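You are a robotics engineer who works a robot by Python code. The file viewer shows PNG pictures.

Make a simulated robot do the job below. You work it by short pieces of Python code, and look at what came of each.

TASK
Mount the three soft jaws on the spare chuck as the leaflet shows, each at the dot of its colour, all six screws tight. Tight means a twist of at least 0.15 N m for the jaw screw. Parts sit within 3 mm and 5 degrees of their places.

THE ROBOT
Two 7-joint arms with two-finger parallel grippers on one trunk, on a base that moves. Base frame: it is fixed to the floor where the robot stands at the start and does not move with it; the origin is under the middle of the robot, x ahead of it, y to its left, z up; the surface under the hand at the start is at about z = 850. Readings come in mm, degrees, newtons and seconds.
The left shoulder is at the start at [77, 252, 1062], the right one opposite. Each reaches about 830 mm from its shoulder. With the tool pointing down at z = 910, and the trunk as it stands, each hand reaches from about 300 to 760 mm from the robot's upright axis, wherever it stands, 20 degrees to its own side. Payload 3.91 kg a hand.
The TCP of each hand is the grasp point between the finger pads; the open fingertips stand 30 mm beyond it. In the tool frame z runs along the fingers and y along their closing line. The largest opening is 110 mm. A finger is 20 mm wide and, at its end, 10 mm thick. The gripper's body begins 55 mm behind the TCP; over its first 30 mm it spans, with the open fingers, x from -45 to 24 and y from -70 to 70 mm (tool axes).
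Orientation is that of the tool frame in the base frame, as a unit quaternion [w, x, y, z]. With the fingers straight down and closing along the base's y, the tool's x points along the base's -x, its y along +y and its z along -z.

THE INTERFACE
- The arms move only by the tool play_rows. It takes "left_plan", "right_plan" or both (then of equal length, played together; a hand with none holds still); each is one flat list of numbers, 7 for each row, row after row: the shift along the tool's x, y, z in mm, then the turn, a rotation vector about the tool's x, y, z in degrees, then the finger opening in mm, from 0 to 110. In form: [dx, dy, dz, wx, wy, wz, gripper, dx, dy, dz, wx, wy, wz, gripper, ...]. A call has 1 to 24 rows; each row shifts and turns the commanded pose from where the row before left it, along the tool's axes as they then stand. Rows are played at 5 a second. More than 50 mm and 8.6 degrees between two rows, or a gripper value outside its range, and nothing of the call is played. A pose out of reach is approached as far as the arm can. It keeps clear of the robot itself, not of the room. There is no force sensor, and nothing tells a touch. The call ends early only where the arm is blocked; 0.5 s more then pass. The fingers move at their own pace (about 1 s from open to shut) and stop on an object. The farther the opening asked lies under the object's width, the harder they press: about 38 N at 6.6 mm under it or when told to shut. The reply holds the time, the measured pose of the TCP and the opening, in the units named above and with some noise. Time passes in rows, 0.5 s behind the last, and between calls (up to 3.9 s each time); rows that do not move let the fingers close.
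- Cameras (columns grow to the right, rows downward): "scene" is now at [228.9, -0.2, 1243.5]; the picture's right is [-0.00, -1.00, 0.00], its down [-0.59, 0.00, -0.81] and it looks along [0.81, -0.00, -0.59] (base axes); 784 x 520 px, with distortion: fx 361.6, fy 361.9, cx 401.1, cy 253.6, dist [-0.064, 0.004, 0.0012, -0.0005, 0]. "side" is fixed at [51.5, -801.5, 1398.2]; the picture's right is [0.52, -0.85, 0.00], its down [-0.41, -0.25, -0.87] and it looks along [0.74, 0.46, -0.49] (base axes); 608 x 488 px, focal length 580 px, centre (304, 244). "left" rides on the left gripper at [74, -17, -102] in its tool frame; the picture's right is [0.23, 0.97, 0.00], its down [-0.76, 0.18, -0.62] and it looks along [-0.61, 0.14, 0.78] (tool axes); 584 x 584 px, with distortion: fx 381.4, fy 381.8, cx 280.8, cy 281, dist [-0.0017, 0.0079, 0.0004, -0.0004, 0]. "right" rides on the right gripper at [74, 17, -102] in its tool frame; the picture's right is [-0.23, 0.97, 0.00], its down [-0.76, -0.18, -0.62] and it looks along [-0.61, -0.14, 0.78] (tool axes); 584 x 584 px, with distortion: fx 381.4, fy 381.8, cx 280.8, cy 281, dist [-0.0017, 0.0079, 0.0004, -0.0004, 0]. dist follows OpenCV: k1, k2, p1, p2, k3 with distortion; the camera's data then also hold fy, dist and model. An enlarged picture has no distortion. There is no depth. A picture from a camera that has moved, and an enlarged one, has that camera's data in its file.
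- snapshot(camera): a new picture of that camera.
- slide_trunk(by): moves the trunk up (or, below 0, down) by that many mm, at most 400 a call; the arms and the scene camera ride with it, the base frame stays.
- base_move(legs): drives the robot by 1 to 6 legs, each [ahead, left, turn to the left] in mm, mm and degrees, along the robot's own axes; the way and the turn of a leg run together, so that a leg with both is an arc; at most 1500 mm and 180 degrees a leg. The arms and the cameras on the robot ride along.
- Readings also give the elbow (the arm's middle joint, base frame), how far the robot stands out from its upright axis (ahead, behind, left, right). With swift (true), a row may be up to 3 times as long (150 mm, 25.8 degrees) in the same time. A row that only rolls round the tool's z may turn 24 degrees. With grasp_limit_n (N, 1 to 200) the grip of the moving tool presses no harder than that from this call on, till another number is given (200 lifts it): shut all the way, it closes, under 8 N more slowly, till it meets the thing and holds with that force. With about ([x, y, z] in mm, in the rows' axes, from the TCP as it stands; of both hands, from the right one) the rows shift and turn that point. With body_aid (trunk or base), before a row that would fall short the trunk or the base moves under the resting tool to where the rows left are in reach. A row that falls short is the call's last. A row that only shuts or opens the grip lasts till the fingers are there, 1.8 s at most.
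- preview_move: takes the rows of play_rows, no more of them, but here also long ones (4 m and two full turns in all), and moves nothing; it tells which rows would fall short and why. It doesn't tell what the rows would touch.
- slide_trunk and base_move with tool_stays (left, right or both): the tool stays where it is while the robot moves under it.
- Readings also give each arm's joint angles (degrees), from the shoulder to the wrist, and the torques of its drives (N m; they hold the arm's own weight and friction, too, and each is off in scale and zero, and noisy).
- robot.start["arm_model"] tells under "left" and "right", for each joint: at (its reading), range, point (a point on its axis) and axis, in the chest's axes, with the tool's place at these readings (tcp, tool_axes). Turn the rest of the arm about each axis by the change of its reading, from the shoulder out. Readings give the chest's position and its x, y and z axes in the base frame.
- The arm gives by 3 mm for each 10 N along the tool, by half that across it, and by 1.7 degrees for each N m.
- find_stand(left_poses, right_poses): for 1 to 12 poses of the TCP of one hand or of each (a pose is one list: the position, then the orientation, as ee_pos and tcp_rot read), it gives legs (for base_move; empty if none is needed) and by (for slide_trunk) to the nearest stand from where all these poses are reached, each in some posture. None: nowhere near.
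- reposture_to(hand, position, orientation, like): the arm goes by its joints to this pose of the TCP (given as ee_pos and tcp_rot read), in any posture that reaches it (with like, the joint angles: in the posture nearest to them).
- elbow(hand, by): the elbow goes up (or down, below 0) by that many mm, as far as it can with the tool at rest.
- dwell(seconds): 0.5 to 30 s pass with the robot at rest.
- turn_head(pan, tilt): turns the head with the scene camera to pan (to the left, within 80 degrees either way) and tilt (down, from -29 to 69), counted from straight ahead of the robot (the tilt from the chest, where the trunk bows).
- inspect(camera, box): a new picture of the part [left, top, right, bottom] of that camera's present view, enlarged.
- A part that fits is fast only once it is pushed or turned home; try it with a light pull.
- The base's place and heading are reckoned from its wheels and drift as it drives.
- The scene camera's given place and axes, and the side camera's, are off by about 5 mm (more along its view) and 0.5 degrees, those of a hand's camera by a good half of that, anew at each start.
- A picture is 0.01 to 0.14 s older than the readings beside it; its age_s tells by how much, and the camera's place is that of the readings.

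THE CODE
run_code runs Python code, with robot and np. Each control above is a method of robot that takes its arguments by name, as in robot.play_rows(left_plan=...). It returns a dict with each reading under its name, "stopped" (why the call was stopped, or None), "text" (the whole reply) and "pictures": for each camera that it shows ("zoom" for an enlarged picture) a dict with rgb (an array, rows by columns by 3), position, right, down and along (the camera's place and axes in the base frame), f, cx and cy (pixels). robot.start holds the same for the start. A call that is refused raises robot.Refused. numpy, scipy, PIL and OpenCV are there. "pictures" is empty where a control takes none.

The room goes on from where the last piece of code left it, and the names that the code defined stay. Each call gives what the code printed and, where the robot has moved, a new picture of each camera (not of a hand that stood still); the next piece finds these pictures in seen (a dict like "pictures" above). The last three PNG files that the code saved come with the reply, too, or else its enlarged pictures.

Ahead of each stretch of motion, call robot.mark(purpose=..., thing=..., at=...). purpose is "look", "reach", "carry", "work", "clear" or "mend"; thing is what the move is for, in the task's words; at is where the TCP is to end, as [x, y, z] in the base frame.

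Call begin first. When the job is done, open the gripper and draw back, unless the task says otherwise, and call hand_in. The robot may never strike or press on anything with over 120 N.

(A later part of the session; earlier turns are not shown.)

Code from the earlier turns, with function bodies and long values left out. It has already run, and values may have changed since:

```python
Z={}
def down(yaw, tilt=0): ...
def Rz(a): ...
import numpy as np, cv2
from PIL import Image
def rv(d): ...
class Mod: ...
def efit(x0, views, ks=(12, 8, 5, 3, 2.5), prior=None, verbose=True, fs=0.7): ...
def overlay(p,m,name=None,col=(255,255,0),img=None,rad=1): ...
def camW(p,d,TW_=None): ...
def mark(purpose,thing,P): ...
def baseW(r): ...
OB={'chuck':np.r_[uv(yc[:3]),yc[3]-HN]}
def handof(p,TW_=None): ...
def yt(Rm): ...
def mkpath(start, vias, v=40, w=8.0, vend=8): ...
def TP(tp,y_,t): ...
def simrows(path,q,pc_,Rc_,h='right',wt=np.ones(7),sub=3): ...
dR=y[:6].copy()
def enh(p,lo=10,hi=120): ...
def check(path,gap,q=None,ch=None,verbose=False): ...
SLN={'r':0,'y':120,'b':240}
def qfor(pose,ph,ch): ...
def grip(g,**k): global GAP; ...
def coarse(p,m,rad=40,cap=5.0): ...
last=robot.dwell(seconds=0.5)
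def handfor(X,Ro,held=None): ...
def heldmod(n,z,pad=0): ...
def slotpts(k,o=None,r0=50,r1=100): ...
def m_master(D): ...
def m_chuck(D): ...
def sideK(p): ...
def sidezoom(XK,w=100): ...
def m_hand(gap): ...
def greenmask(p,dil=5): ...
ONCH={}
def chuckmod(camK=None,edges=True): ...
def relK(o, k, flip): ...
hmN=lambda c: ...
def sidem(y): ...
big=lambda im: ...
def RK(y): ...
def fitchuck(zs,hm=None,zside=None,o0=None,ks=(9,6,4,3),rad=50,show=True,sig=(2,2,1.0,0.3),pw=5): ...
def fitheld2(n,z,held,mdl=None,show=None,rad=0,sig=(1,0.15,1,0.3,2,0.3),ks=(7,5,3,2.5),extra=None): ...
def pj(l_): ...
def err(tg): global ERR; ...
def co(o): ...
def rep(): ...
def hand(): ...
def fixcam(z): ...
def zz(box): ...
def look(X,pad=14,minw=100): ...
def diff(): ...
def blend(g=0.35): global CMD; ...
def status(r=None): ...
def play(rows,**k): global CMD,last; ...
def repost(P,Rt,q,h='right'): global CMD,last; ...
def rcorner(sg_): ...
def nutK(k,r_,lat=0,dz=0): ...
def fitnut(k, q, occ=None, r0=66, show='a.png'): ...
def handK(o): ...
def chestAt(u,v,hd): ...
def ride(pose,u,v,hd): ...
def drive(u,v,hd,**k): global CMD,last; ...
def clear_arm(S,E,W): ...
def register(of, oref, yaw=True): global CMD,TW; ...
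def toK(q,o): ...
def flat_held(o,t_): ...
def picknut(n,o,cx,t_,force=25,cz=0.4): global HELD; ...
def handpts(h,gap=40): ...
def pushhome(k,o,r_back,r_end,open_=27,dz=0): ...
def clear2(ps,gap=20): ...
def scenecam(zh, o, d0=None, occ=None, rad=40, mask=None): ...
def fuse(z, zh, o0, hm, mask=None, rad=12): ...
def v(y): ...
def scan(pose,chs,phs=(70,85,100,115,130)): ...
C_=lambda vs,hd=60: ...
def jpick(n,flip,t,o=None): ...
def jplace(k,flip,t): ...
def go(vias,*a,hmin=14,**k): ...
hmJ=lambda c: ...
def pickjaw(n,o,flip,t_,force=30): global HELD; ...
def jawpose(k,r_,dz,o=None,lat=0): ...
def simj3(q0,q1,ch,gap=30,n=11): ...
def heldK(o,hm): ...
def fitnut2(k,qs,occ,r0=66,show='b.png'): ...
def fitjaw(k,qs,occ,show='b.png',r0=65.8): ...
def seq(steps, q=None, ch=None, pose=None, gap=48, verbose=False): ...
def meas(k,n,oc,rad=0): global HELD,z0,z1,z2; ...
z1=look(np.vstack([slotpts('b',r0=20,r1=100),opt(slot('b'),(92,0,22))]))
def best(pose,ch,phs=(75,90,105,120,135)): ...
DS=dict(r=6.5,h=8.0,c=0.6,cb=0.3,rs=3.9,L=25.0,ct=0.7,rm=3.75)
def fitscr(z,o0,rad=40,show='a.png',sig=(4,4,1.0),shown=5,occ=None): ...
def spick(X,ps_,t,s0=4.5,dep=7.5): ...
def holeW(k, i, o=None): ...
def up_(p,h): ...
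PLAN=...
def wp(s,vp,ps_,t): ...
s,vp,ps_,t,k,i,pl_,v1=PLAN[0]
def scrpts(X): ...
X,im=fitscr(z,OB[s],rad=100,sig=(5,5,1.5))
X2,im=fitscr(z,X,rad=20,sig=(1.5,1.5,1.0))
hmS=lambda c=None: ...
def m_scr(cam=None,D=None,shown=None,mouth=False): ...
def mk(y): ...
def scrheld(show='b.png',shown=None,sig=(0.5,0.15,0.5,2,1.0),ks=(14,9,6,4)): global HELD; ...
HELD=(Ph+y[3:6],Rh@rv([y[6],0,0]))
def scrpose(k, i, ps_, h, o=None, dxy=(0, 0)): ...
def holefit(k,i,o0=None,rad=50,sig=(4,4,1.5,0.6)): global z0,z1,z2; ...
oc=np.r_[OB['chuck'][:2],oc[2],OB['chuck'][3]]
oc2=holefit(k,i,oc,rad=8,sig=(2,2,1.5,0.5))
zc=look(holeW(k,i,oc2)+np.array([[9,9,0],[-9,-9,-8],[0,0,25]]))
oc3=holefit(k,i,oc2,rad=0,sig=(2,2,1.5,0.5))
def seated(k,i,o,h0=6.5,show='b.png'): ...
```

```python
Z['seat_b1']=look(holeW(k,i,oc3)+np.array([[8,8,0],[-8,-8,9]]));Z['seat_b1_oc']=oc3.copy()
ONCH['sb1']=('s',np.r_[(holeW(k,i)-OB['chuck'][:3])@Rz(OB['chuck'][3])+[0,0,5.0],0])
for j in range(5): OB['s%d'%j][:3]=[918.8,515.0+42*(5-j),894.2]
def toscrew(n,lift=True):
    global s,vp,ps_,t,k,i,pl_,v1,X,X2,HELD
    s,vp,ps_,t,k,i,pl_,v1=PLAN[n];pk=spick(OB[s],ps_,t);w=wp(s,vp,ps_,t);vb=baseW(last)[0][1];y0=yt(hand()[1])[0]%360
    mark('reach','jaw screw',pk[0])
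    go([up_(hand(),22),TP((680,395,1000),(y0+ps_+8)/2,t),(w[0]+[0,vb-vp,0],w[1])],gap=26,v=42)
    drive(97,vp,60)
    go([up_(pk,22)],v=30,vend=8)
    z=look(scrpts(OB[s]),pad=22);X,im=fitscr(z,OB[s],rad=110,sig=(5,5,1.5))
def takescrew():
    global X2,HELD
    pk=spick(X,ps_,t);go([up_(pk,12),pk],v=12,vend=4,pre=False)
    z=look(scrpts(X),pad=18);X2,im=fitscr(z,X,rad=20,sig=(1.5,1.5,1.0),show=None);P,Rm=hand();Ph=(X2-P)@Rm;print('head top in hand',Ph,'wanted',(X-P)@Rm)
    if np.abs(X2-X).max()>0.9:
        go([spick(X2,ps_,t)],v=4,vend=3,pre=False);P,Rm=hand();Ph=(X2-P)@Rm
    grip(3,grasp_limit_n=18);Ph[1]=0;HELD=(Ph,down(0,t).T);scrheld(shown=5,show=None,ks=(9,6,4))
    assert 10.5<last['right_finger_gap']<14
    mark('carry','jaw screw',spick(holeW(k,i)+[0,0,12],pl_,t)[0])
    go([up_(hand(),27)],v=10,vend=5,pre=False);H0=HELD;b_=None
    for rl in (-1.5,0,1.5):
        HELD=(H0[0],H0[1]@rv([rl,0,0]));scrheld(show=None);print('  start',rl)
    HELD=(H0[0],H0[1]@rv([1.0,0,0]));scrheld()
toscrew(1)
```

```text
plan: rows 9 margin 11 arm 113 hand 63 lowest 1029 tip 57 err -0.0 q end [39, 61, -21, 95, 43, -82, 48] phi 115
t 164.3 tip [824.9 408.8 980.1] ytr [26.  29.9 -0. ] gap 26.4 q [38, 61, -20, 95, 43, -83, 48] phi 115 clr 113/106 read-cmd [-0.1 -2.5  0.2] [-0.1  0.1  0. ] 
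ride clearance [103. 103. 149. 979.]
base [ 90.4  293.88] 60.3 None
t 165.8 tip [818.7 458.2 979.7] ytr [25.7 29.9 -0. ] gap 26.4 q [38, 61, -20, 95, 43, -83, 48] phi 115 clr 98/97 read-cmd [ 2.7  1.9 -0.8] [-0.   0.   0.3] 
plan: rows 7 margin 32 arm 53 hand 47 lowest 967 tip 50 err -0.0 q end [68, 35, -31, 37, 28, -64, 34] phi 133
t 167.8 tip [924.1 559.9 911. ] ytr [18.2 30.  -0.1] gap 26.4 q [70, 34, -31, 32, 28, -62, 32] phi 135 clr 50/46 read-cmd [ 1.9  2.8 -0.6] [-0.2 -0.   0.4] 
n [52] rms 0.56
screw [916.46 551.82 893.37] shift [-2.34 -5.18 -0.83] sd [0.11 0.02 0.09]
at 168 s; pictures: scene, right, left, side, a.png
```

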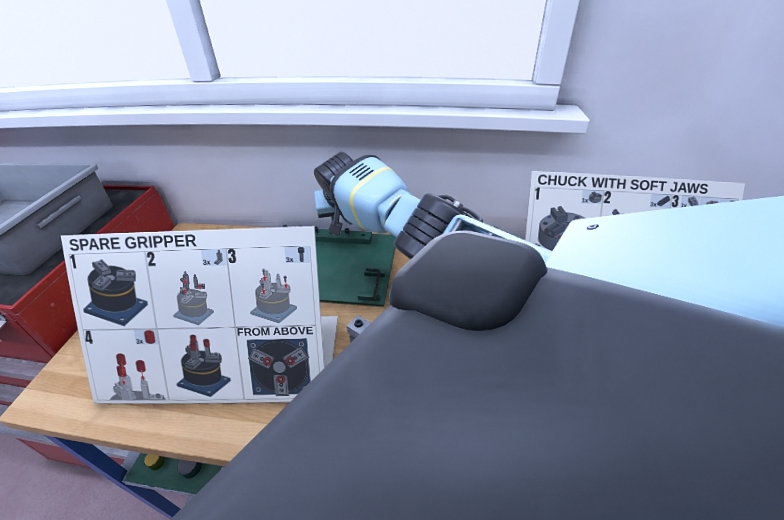

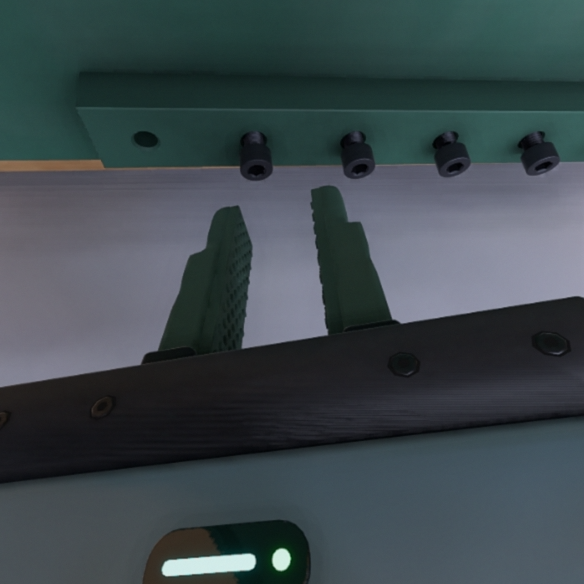

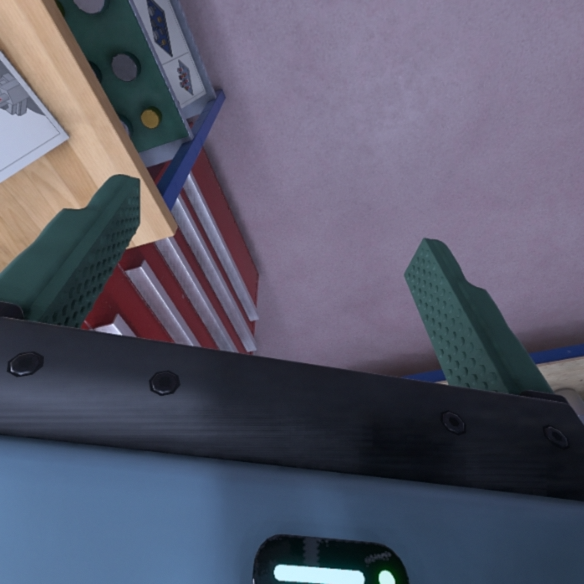

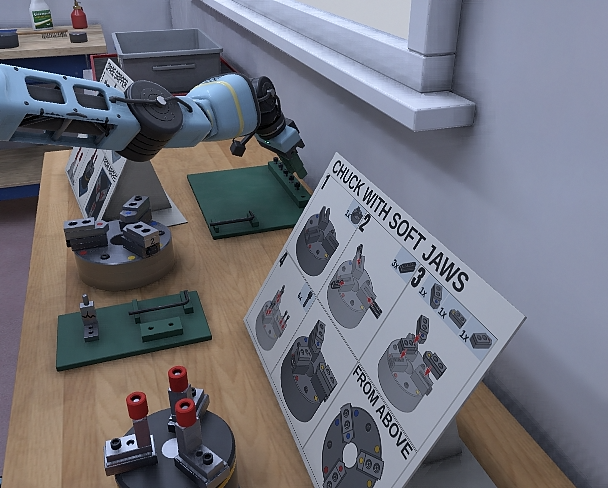

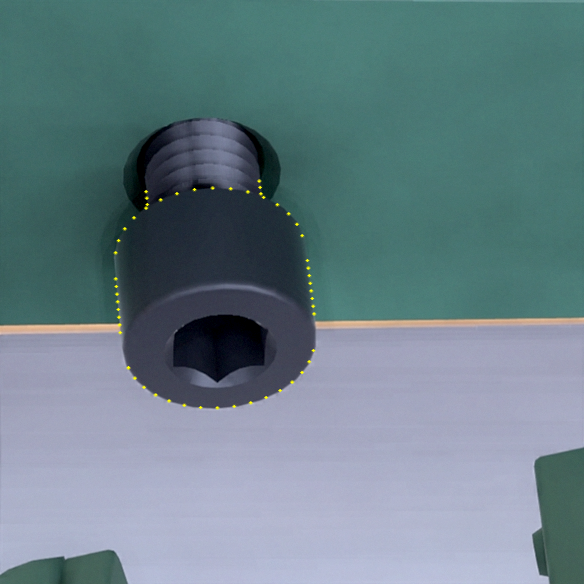

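```python
takescrew()
```

```text
t 169.0 tip [920.7 553.2 888.5] ytr [18. 30.  0.] gap 26.4 q [67, 34, -30, 34, 28, -61, 34] phi 134 clr 58/50 read-cmd [1.7 2.3 0.1] [ 0.2 -0.   0.1] 
n [52] rms 0.62
screw [917.34 551.77 893.  ] shift [ 0.89 -0.05 -0.37] sd [0.13 0.03 0.08]
head top in hand [ 0.91 -0.32 24.24] wanted [ 1.45 -0.   23.5 ]
gap 12.6
n [39] rms 0.72
held shift [ 0.15  0.06  0.13 -0.6  -0.1 ] head [ 1.06  0.06 24.37] tip [17.51 -0.29 52.97] lean [-0.29  0.54] gap 12.6
t 171.9 tip [920.7 553.2 915.5] ytr [18. 30.  0.] gap 12.6 q [67, 36, -30, 39, 28, -66, 34] phi 134 clr 49/50 read-cmd [1.6 1.7 0.7] [ 0.2 -0.1  0.1] 
n [93] rms 0.45
held shift [-0.02  0.1  -0.    0.9   0.23] head [ 1.04  0.16 24.36] tip [17.6  -0.54 52.9 ] lean [-0.26  1.18] gap 12.6
  start -1.5
n [94] rms 0.43
held shift [-0.02  0.09  0.   -0.6   0.22] head [ 1.04  0.15 24.37] tip [17.6  -0.54 52.91] lean [-0.26  1.18] gap 12.6
  start 0
n [93] rms 0.54
held shift [-0.02  0.09  0.   -2.08  0.22] head [ 1.04  0.14 24.37] tip [17.6  -0.54 52.91] lean [-0.26  1.16] gap 12.6
  start 1.5
n [93] rms 0.48
held shift [-0.02  0.09 -0.   -1.58  0.22] head [ 1.04  0.14 24.37] tip [17.6  -0.54 52.9 ] lean [-0.25  1.16] gap 12.6
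at 172 s; pictures: scene, right, side, b.png
```

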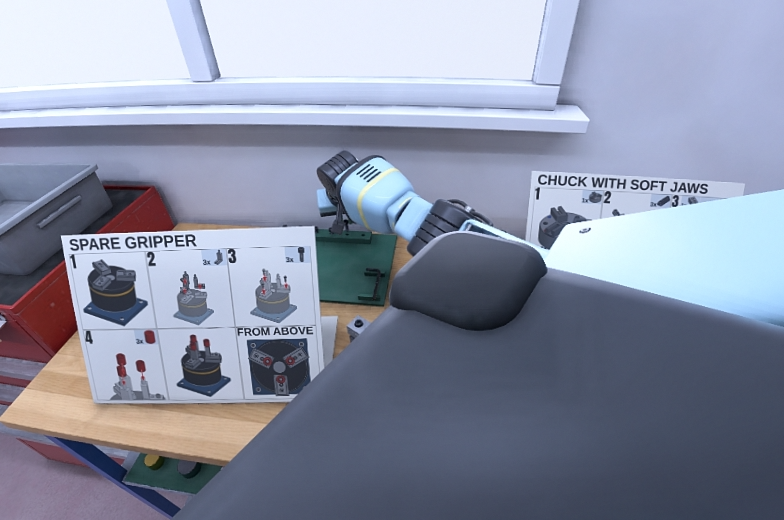

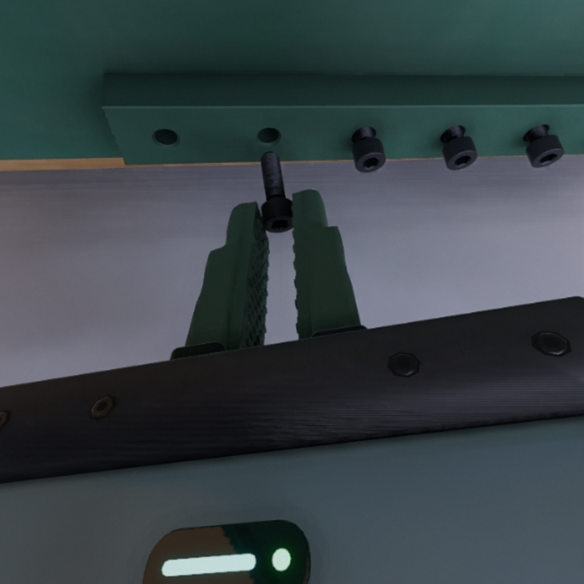

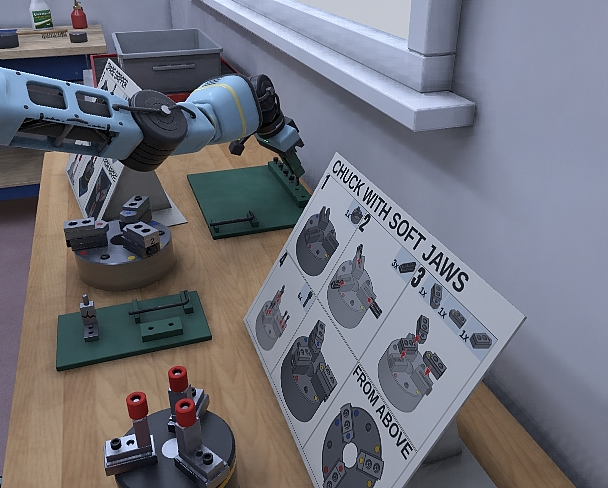

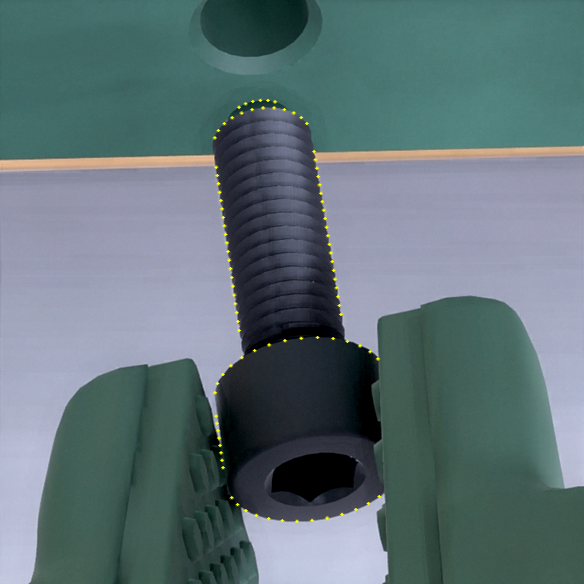

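```python
def takescrew():
    global X2,HELD
    pk=spick(X,ps_,t);go([up_(pk,12),pk],v=12,vend=4,pre=False)
    z=look(scrpts(X),pad=18);X2,im=fitscr(z,X,rad=20,sig=(1.5,1.5,1.0),show=None);P,Rm=hand();Ph=(X2-P)@Rm;print('head top in hand',Ph,'wanted',(X-P)@Rm)
    if np.abs(X2-X).max()>1.2 or abs(Ph[1])>0.6:
        go([spick(X2,ps_,t)],v=4,vend=3,pre=False);P,Rm=hand();Ph=(X2-P)@Rm
    grip(3,grasp_limit_n=18);Ph[1]=0;HELD=(Ph,down(0,t).T);scrheld(shown=5,show=None,ks=(9,6,4))
    assert 10.5<last['right_finger_gap']<14
    mark('carry','jaw screw',spick(holeW(k,i)+[0,0,12],pl_,t)[0])
    go([up_(hand(),27)],v=10,vend=5,pre=False);scrheld()
def tohole():
    global oc,oc2
    w=wp(s,vp,ps_,t);go([w],v=40);drive(97,v1,60)
    go([TP((690,400,1010),(ps_+8+pl_)/2,t),scrpose(k,i,pl_,26),scrpose(k,i,pl_,9)],v=40,vend=6)
    scrheld(ks=(9,6,4),show=None);oc=holefit(k,i)
def intohole():
    global oc,oc2
    register(oc,OB['chuck']);oc=np.r_[OB['chuck'][:2],oc[2],OB['chuck'][3]]
    go([scrpose(k,i,pl_,4,oc),scrpose(k,i,pl_,-4,oc)],v=8,vend=3,pre=False)
    oc2=holefit(k,i,oc,rad=8,sig=(2,2,1.5,0.5));zc=look(holeW(k,i,oc2)+np.array([[9,9,0],[-9,-9,-8],[0,0,25]]));Image.fromarray(enh(zc,5,220)).save('b.png')
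def release():
    global oc3
    go([scrpose(k,i,pl_,-6,oc2),scrpose(k,i,pl_,-21,oc2)],v=6,vend=3,pre=False)
    y=scrheld(shown=4,ks=(9,6,4),show=None);oc3=holefit(k,i,oc2,rad=0,sig=(2,2,1.5,0.5));assert np.abs(y[:3]).max()<1 and abs(oc3[2]-oc2[2])<1.2
    mark('clear','jaw screw',hand()[0]+[0,0,22]);grip(26);y=seated(k,i,oc3,5)
    Z['seat_%s%d'%(k,i)]=(look(holeW(k,i,oc3)+np.array([[8,8,0],[-8,-8,9]])),oc3.copy())
    ONCH['s%s%d'%(k,i)]=('s',np.r_[(holeW(k,i)-OB['chuck'][:3])@Rz(OB['chuck'][3])+[0,0,y[2]],0])
    fitjaw(k,[toK(camW(z1,dR,z1['TW']),oc3)],heldK(oc3,hmS),r0=66.2,show=None)
tohole()
```

```text
plan: rows 6 margin 31 arm 57 hand 57 lowest 978 tip 61 err -0.0 q end [38, 60, -18, 95, 42, -83, 47] phi 117
t 173.7 tip [825.1 466.4 980.1] ytr [26.  30.   0.1] gap 12.6 q [39, 60, -20, 94, 42, -83, 47] phi 117 clr 96/95 read-cmd [0.2 2.5 0.1] [ 0.1 -0.   0. ] 
ride clearance [ 96.  94. 138. 981.]
base [ 94.28 207.01] 60.5 None
t 175.4 tip [830.1 381.9 979.6] ytr [26.2 30.   0.1] gap 12.6 q [39, 60, -20, 94, 42, -83, 47] phi 117 clr 98/102 read-cmd [ 3.9  0.2 -1.1] [ 0.   0.  -0.1] 
plan: rows 10 margin 11 arm 103 hand 85 lowest 1040 tip 72 err -0.0 q end [35, 55, -28, 132, 43, -91, 49] phi 118
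t 177.7 tip [568.2 431.1 988.5] ytr [60.6 30.1  1.3] gap 12.6 q [34, 55, -27, 132, 44, -91, 48] phi 119 clr 123/90 read-cmd [ 3.3 -1.4  1. ] [0.1 0.1 0. ] 
n [93] rms 0.45
held shift [-0.07  0.03  0.01 -0.01 -0.04] head [ 0.97  0.18 24.38] tip [17.51 -0.51 52.93] lean [ 0.04 -0.09] gap 12.6
n [401, 355, 337] rms 0.58
chuck [534.61 379.58 927.43 180.66  -0.11  -0.02] shift [-2.89 -0.92 -1.07  0.1  -0.11 -0.02] sd [0.02 0.03 0.04 0.02 0.01 0.01]
screw tip from the hole (slot axes) [ 2.54 -3.97 10.64] lean [ 0.04 -0.09]
at 178 s; pictures: scene, right, left, side, a.png
```

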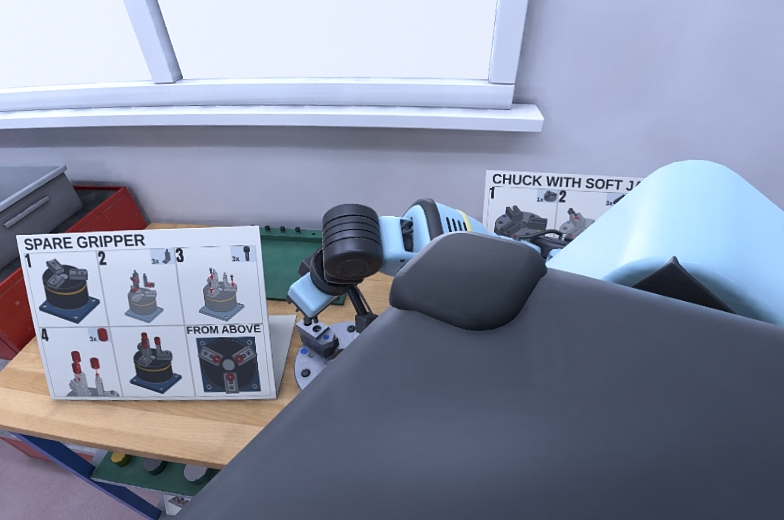

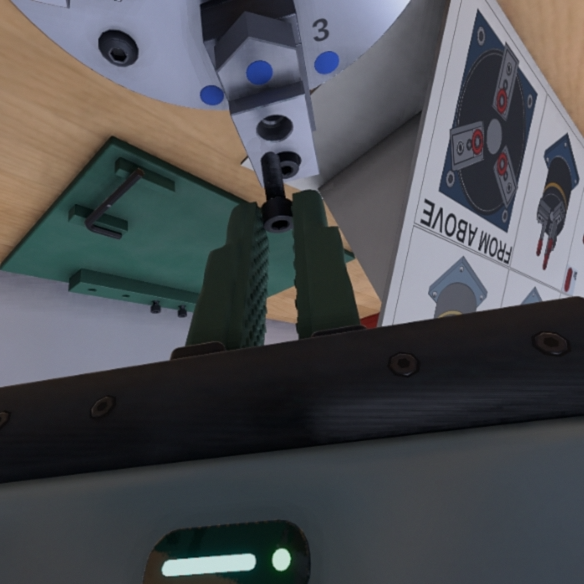

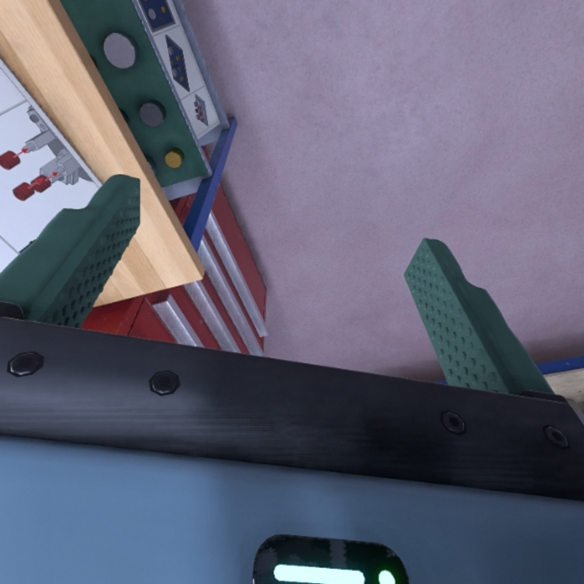

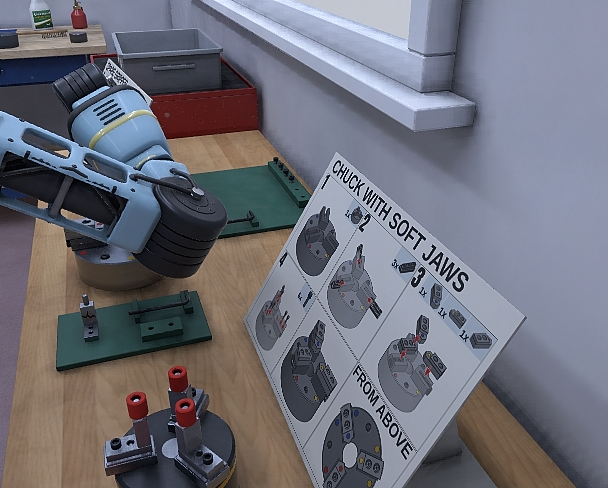

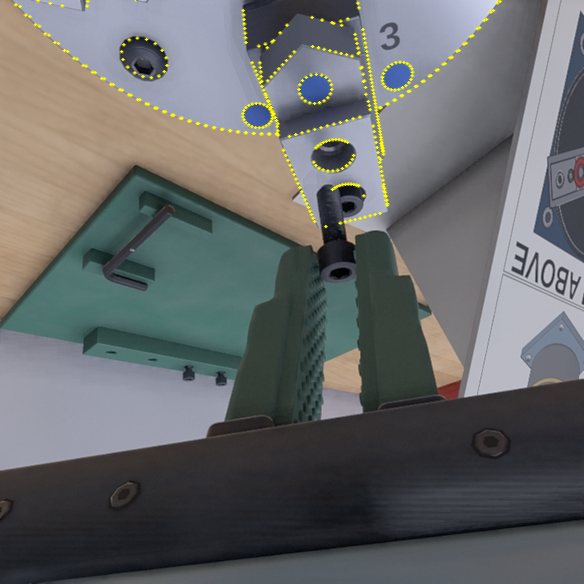

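```python
def tiperr(o):
    P,Rm=hand();A=Rm@HELD[1];return (P+Rm@HELD[0]-33*A[:,2]-holeW(k,i,o))
intohole()
assert np.hypot(*tiperr(oc2)[:2])<1.5
release()
```

```text
TW [-9.03  4.8   0.8 ]
t 179.0 tip [566.4 431.8 973.9] ytr [60.6 30.1  1.2] gap 12.6 q [33, 54, -28, 131, 41, -90, 49] phi 118 clr 122/85 read-cmd [ 3.1 -0.4  0.3] [ 0.2  0.  -0. ] 
n [434, 355, 339] rms 0.56
chuck [537.84 380.24 927.35 180.83  -0.16  -0.07] shift [ 0.34 -0.26 -0.08  0.27 -0.16 -0.07] sd [0.02 0.02 0.03 0.02 0.01 0.01]
screw tip from the hole (slot axes) [ 0.06  0.17 -3.92] lean [-0.  0.]
t 180.0 tip [566.5 431.6 956.8] ytr [60.6 30.1  1.2] gap 12.6 q [31, 54, -29, 130, 39, -87, 49] phi 118 clr 123/80 read-cmd [ 2.2 -0.8 -0.4] [ 0.   0.1 -0.1] 
n [37] rms 0.60
held shift [ 0.03  0.01 -0.06  0.06 -0.34] head [ 1.    0.18 24.31] tip [17.36 -0.47 52.96] lean [-0.12 -0.33] gap 12.6
n [435, 324, 319] rms 0.52
chuck [537.94 380.1  927.66 180.96  -0.15  -0.03] shift [ 0.1  -0.14  0.3   0.13 -0.15 -0.03] sd [0.02 0.02 0.03 0.01 0.01 0.01]
screw tip from the hole (slot axes) [  0.21   0.06 -21.26] lean [-0.12 -0.33]
gap 26.3
n [31] rms 1.11
head top over the jaw [ 0.44 -0.29  4.81]
n [125] rms 0.58
jaw b [66.28  0.09  0.29 -0.23]
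at 181 s; pictures: scene, right, side, a.png, b.png
```

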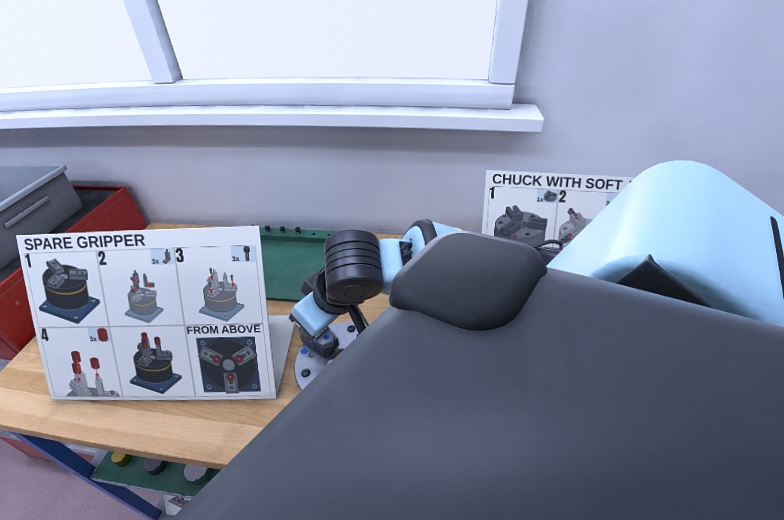

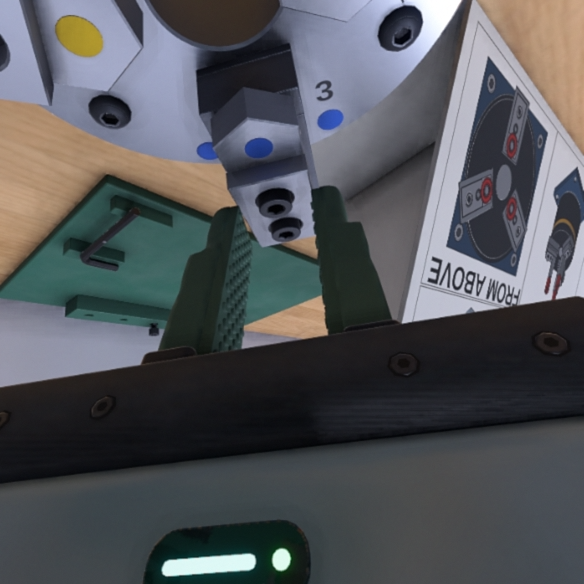

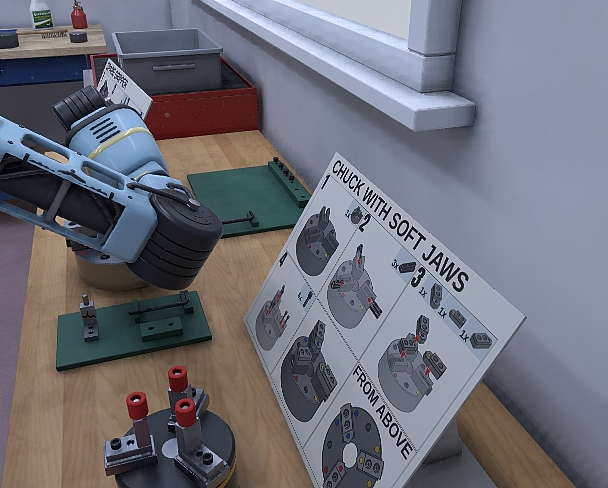

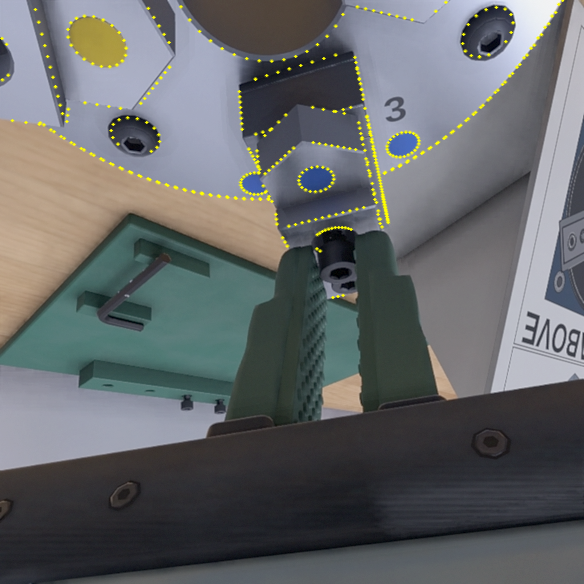

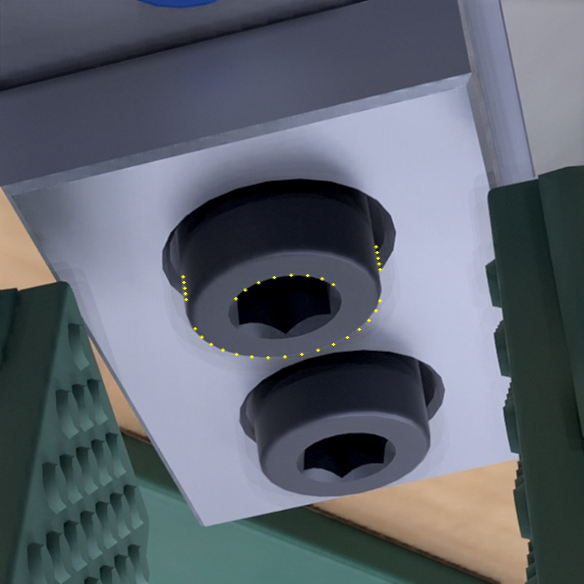

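```python
for pl,v1_ in ((120.6,170),(120.6,140),(135,170),(135,200)):
    print(pl,v1_)
    s_,vp_,p_,t_=PLAN[3][:4];w=wp(s_,vp_,p_,t_);ch=chestAt(97,v1_,60);w1=(w[0]+[0,v1_-vp_,0],w[1]);q_=qfor(w1,115,ch)
    e=spick(holeW('y',1)+[0,0,12],pl,t_)
    for mid in ((690,400,1010),(690,340,1010)):
        path=mkpath(w1,[TP(mid,(p_+8+pl)/2,t_),up_(e,47),up_(e,30),e],40,8,8);sim=simrows(path,q_,*ch);check(path,26,q_,ch);print('   max q2',max(a[0][1] for a in sim).round())
```

```text
120.6 170
plan: rows 14 margin 18 arm 82 hand 102 lowest 1014 tip 143 err -0.0 q end [5, 78, -5, 122, 89, -61, -32] phi 94
   max q2 82.0
plan: rows 14 margin 18 arm 81 hand 101 lowest 1014 tip 158 err -0.0 q end [5, 76, -3, 122, 88, -63, -32] phi 96
   max q2 80.0
120.6 140
plan: rows 14 margin 21 arm 75 hand 89 lowest 1014 tip 143 err -0.0 q end [20, 70, -15, 119, 85, -69, -30] phi 104
   max q2 73.0
plan: rows 14 margin 21 arm 74 hand 82 lowest 1014 tip 158 err -0.0 q end [20, 69, -14, 119, 85, -69, -30] phi 104
   max q2 73.0
135 170
plan: rows 16 margin 23 arm 80 hand 101 lowest 1014 tip 142 err -0.0 q end [15, 73, -10, 117, 94, -72, -49] phi 101
   max q2 77.0
plan: rows 16 margin 22 arm 80 hand 100 lowest 1014 tip 156 err -0.0 q end [15, 72, -9, 117, 94, -73, -49] phi 101
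   max q2 79.0
135 200
plan: rows 16 margin 20 arm 89 hand 101 lowest 1014 tip 142 err -0.0 q end [-4, 75, 7, 120, 97, -70, -52] phi 97
   max q2 80.0
plan: rows 16 margin 19 arm 87 hand 100 lowest 1014 tip 156 err -0.0 q end [-4, 75, 7, 120, 96, -70, -52] phi 97
   max q2 80.0
at 181 s; pictures: none, as the robot has not moved
```

```python
PLAN[2]=('s3',345,25,30,'y',0,125,155);PLAN[3]=('s2',395,30,30,'y',1,125,155)
for j in range(4): OB['s%d'%j][:3]=[919,513.0+42*(5-j),893.7]
toscrew(2)
```

```text
plan: rows 9 margin 12 arm 93 hand 85 lowest 1028 tip 72 err -0.0 q end [35, 62, -18, 97, 46, -80, 42] phi 115
t 183.0 tip [825.3 378.4 980. ] ytr [33.  30.1  0. ] gap 26.3 q [36, 62, -18, 96, 46, -80, 42] phi 115 clr 93/103 read-cmd [ 0.5 -0.1 -0. ] [ 0.1 -0.1  0. ] 
ride clearance [ 85.  80. 145. 981.]
base [103.8  344.38] 60.4 None
t 184.9 tip [830.4 514.3 980.3] ytr [33.1 30.2  0. ] gap 26.3 q [36, 62, -18, 97, 46, -80, 42] phi 115 clr 80/80 read-cmd [-4.4 -0.1  0.6] [ 0.1 -0.2  0.1] 
plan: rows 7 margin 35 arm 49 hand 45 lowest 967 tip 50 err -0.0 q end [62, 40, -29, 48, 33, -66, 29] phi 131
t 186.8 tip [921.2 599.1 911. ] ytr [25.1 30.  -0. ] gap 26.3 q [61, 40, -28, 49, 32, -67, 30] phi 131 clr 51/47 read-cmd [-3.5  0.3  0.4] [-0.1  0.   0.1] 
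n [52] rms 0.63
screw [923.66 598.57 892.96] shift [ 4.66  1.57 -0.74] sd [0.14 0.04 0.11]
at 187 s; pictures: scene, right, left, side, a.png
```

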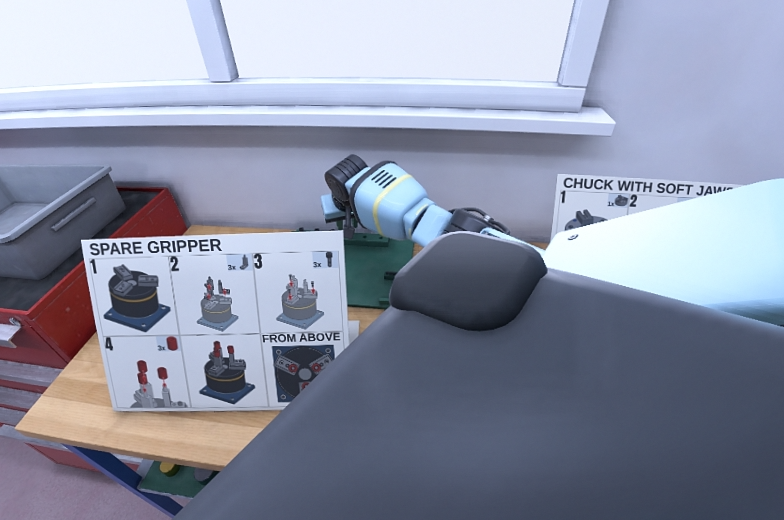

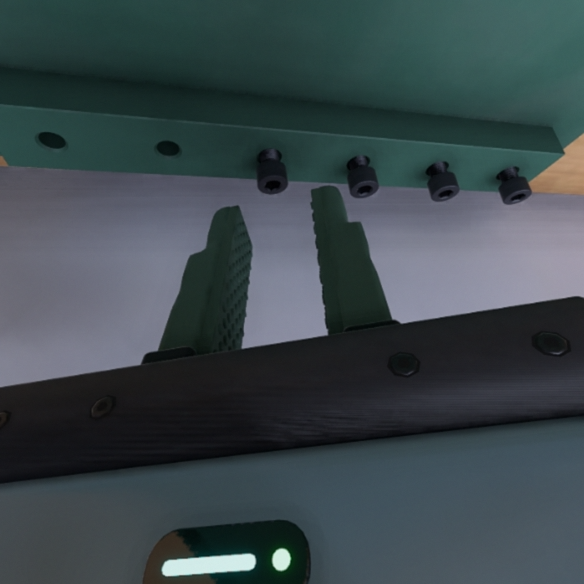

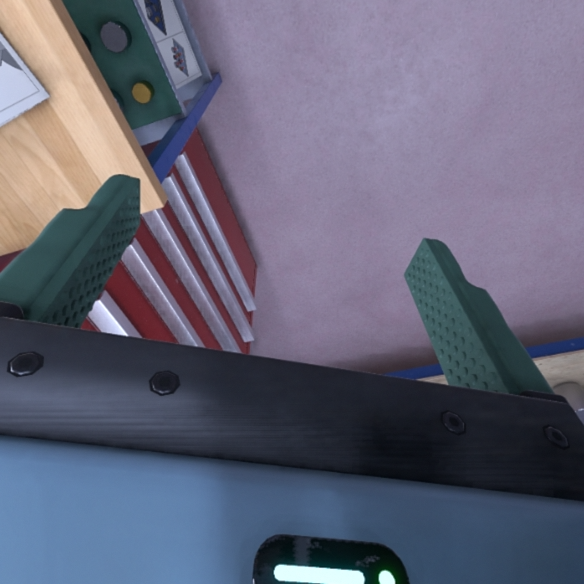

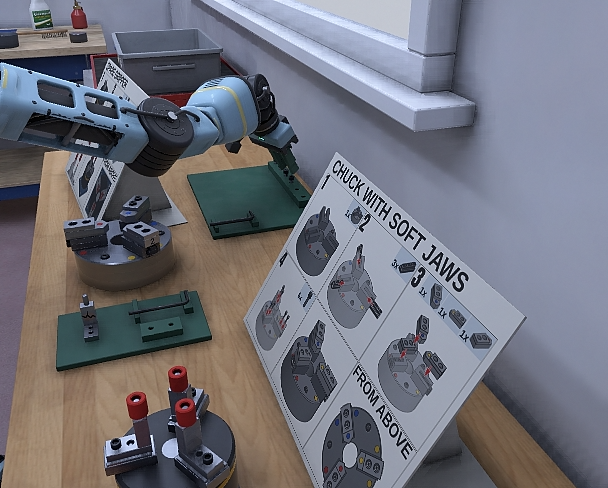

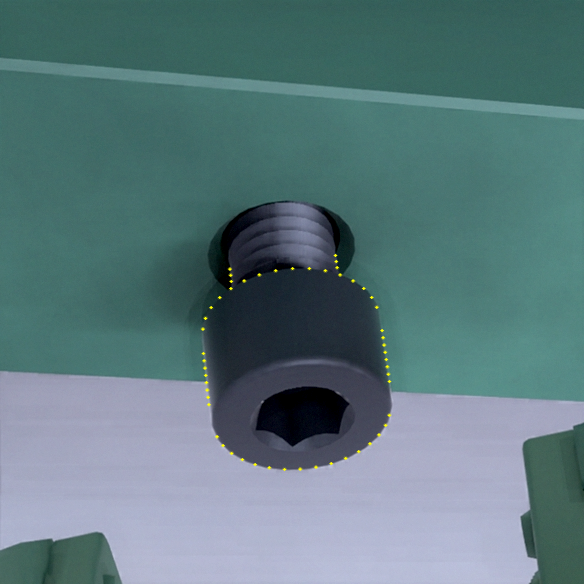

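```python
takescrew()
assert abs(HELD[0][2]-23.8)<1.6
tohole()
y=fitjaw(k,[toK(camW(z1,dR,z1['TW']),oc)],heldK(oc,hmS),r0=66.2,show='c.png')
```

```text
t 188.0 tip [927.7 600.5 888.1] ytr [25. 30.  0.] gap 26.3 q [62, 37, -29, 42, 32, -62, 27] phi 132 clr 47/41 read-cmd [-4.   1.5  1.8] [0.1 0.1 0.3] 
n [53] rms 0.60
screw [923.82 597.88 892.48] shift [ 0.16 -0.69 -0.48] sd [0.12 0.04 0.08]
head top in hand [ 1.81 -0.7  23.85] wanted [ 1.45 -0.   23.5 ]
t 188.4 tip [927.9 599.8 887.6] ytr [25. 30.  0.] gap 26.3 q [62, 38, -28, 42, 32, -62, 27] phi 132 clr 48/40 read-cmd [-4.4  0.9  0.9] [-0.1  0.1  0.3] 
gap 12.6
n [40] rms 0.72
held shift [-0.5   0.05 -0.28 -0.09 -0.29] head [ 0.94  0.05 23.23] tip [17.29 -0.   51.89] lean [-0.31 -0.04] gap 12.6
t 191.2 tip [927.9 599.8 914.6] ytr [25. 30.  0.] gap 12.6 q [63, 39, -28, 46, 32, -66, 28] phi 133 clr 45/40 read-cmd [-3.7  2.3  1.1] [-0.  0. -0.] 
n [93] rms 0.34
held shift [ 0.01  0.05 -0.06 -0.25  0.2 ] head [ 0.95  0.1  23.17] tip [17.4  -0.1  51.77] lean [-0.23  0.27] gap 12.6
plan: rows 6 margin 34 arm 47 hand 47 lowest 977 tip 55 err -0.0 q end [35, 61, -16, 97, 45, -81, 41] phi 116
t 192.9 tip [823.9 515.7 980. ] ytr [32.9 30.1  0. ] gap 12.2 q [35, 62, -18, 97, 45, -80, 42] phi 115 clr 76/74 read-cmd [-2.2  1.2 -0. ] [ 0.2 -0.2 -0.1] 
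ride clearance [ 76.  71. 152. 981.]
base [ 94.84 157.66] 60.8 None
t 195.0 tip [813.9 334.2 980.1] ytr [33.3 30.2 -0. ] gap 12.2 q [36, 62, -18, 97, 45, -80, 42] phi 115 clr 88/109 read-cmd [0.3 1.  0.1] [-0.1 -0.2 -0.1] 
plan: rows 15 margin 22 arm 90 hand 114 lowest 1038 tip 138 err -0.0 q end [23, 71, -15, 120, 89, -72, -32] phi 104
t 198.4 tip [564.8 336.8 986.5] ytr [125.   29.9   0.3] gap 12.2 q [24, 70, -16, 119, 89, -73, -32] phi 105 clr 141/152 read-cmd [ 2.1  0.3 -0.7] [ 0.1  0.  -0.1] 
n [90] rms 0.43
held shift [ 0.    0.01 -0.05 -0.03 -0.07] head [ 0.95  0.11 23.11] tip [17.37 -0.1  51.74] lean [ 0.03 -0.11] gap 12.2
n [898, 787, 582] rms 0.62
chuck [538.64 383.53 927.61 180.97  -0.24  -0.15] shift [ 1.14  3.03 -0.89  0.41 -0.24 -0.15] sd [0.01 0.02 0.02 0.01 0.01 0.01]
screw tip from the hole (slot axes) [ 2.4  -1.85  9.55] lean [ 0.03 -0.11]
n [142] rms 0.61
jaw y [65.76  0.43  0.41 -0.  ]
at 198 s; pictures: scene, right, left, side, b.png, a.png, c.png
```

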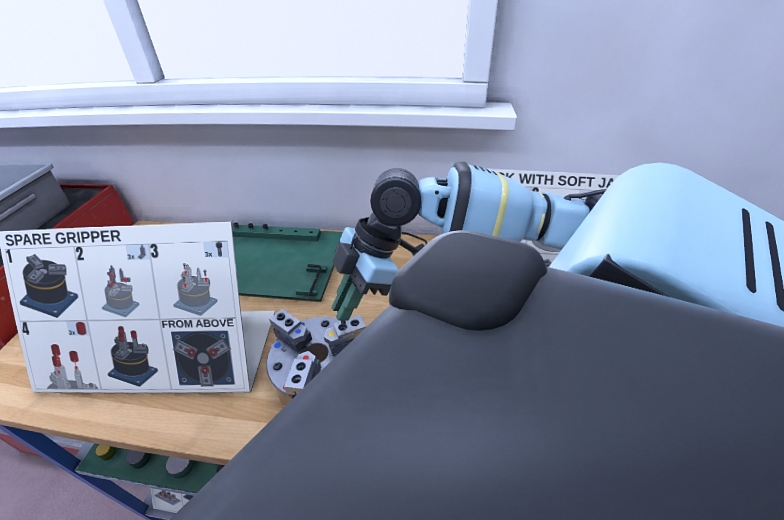

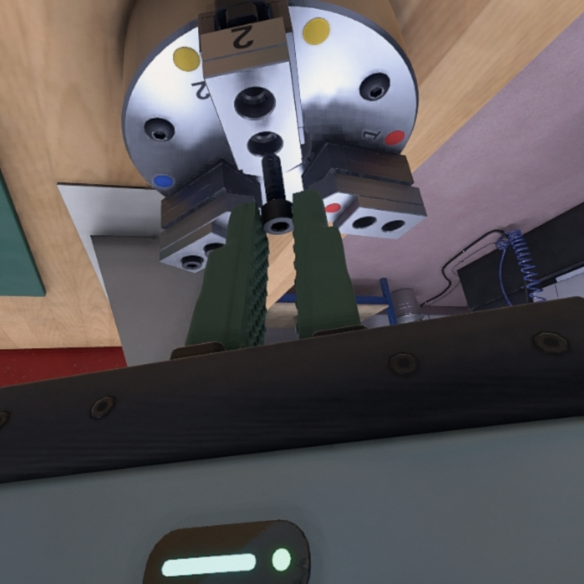

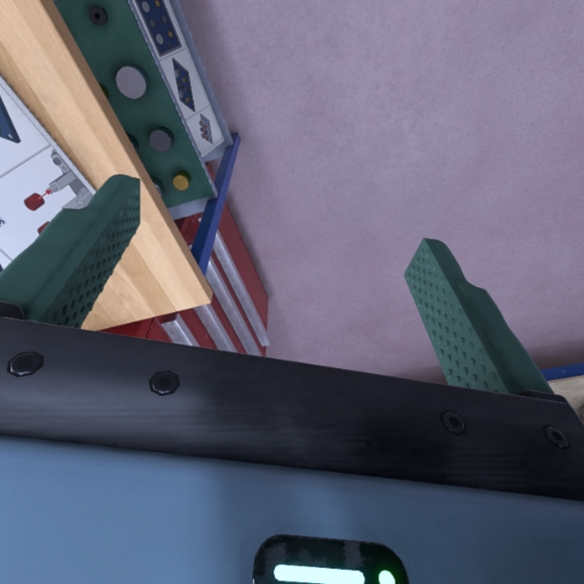

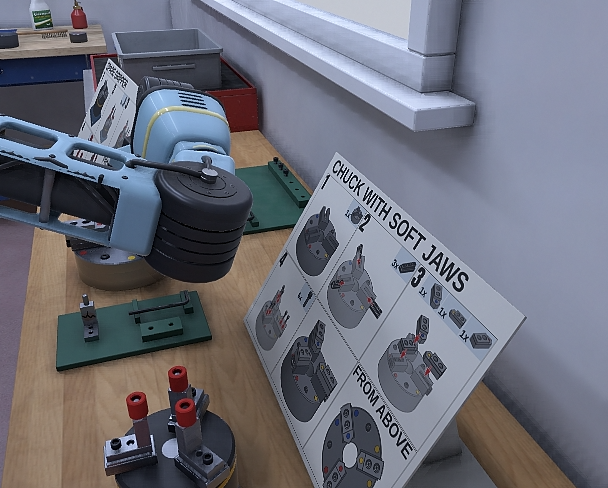

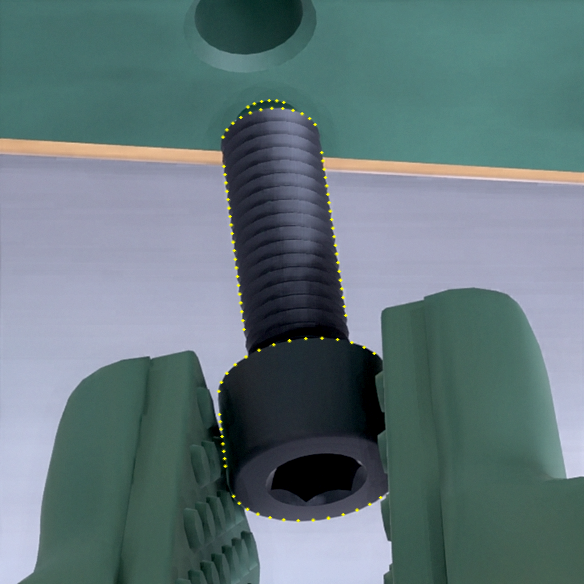

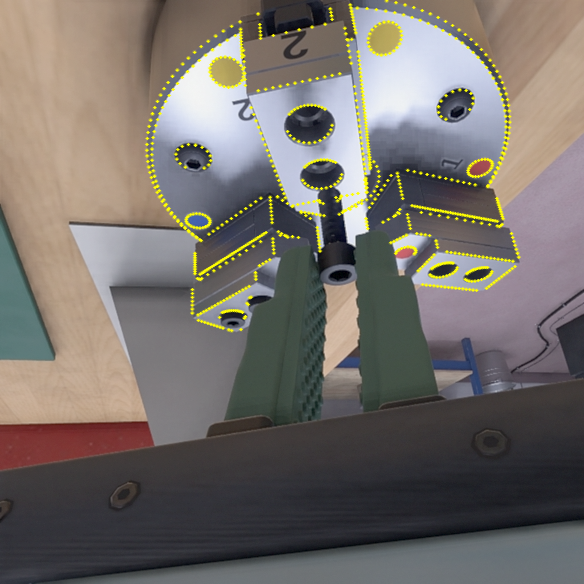

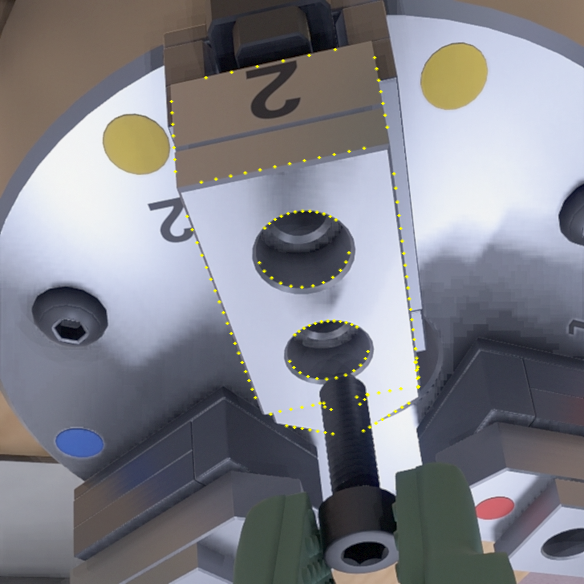

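```python
ONCH['jy']=('j',np.r_[Rz(SLN['y'])@[65.85,0.45,0.4],300.])
intohole()
assert np.hypot(*tiperr(oc2)[:2])<1.5
release()
```

```text
TW [-7.93  7.87  1.21]
t 199.4 tip [563.4 337.  972.9] ytr [125.   29.8   0.4] gap 12.2 q [24, 69, -17, 118, 87, -72, -33] phi 106 clr 139/147 read-cmd [0.7 0.9 0.8] [ 0.3 -0.   0. ] 
n [847, 683, 526] rms 0.57
chuck [537.52 380.29 927.53 180.53  -0.15  -0.07] shift [ 0.02 -0.21 -0.08 -0.03 -0.15 -0.07] sd [0.01 0.01 0.02 0.01 0.01 0.01]
screw tip from the hole (slot axes) [-0.19  0.11 -3.92] lean [-0.  0.]
t 200.5 tip [563.4 336.8 955.8] ytr [125.   29.8   0.4] gap 12.2 q [22, 68, -18, 117, 85, -71, -34] phi 105 clr 133/140 read-cmd [1.  1.5 1.3] [ 0.3 -0.  -0.1] 
n [37] rms 0.51
held shift [ 0.04  0.02 -0.04 -0.05 -0.22] head [ 1.    0.13 23.07] tip [17.3  -0.11 51.76] lean [ 0.09 -0.21] gap 12.2
n [771, 548, 435] rms 0.56
chuck [538.19 379.97 927.55 180.55  -0.22  -0.1 ] shift [ 0.67 -0.32  0.02  0.02 -0.22 -0.1 ] sd [0.01 0.02 0.02 0.01 0.01 0.01]
screw tip from the hole (slot axes) [ -0.69  -0.43 -21.  ] lean [ 0.09 -0.21]
gap 26.1
n [34] rms 0.88
head top over the jaw [-0.4  -0.19  5.11]
n [101] rms 0.52
jaw y [65.51  0.4   0.61  0.04]
at 201 s; pictures: scene, right, side, a.png, b.png
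```

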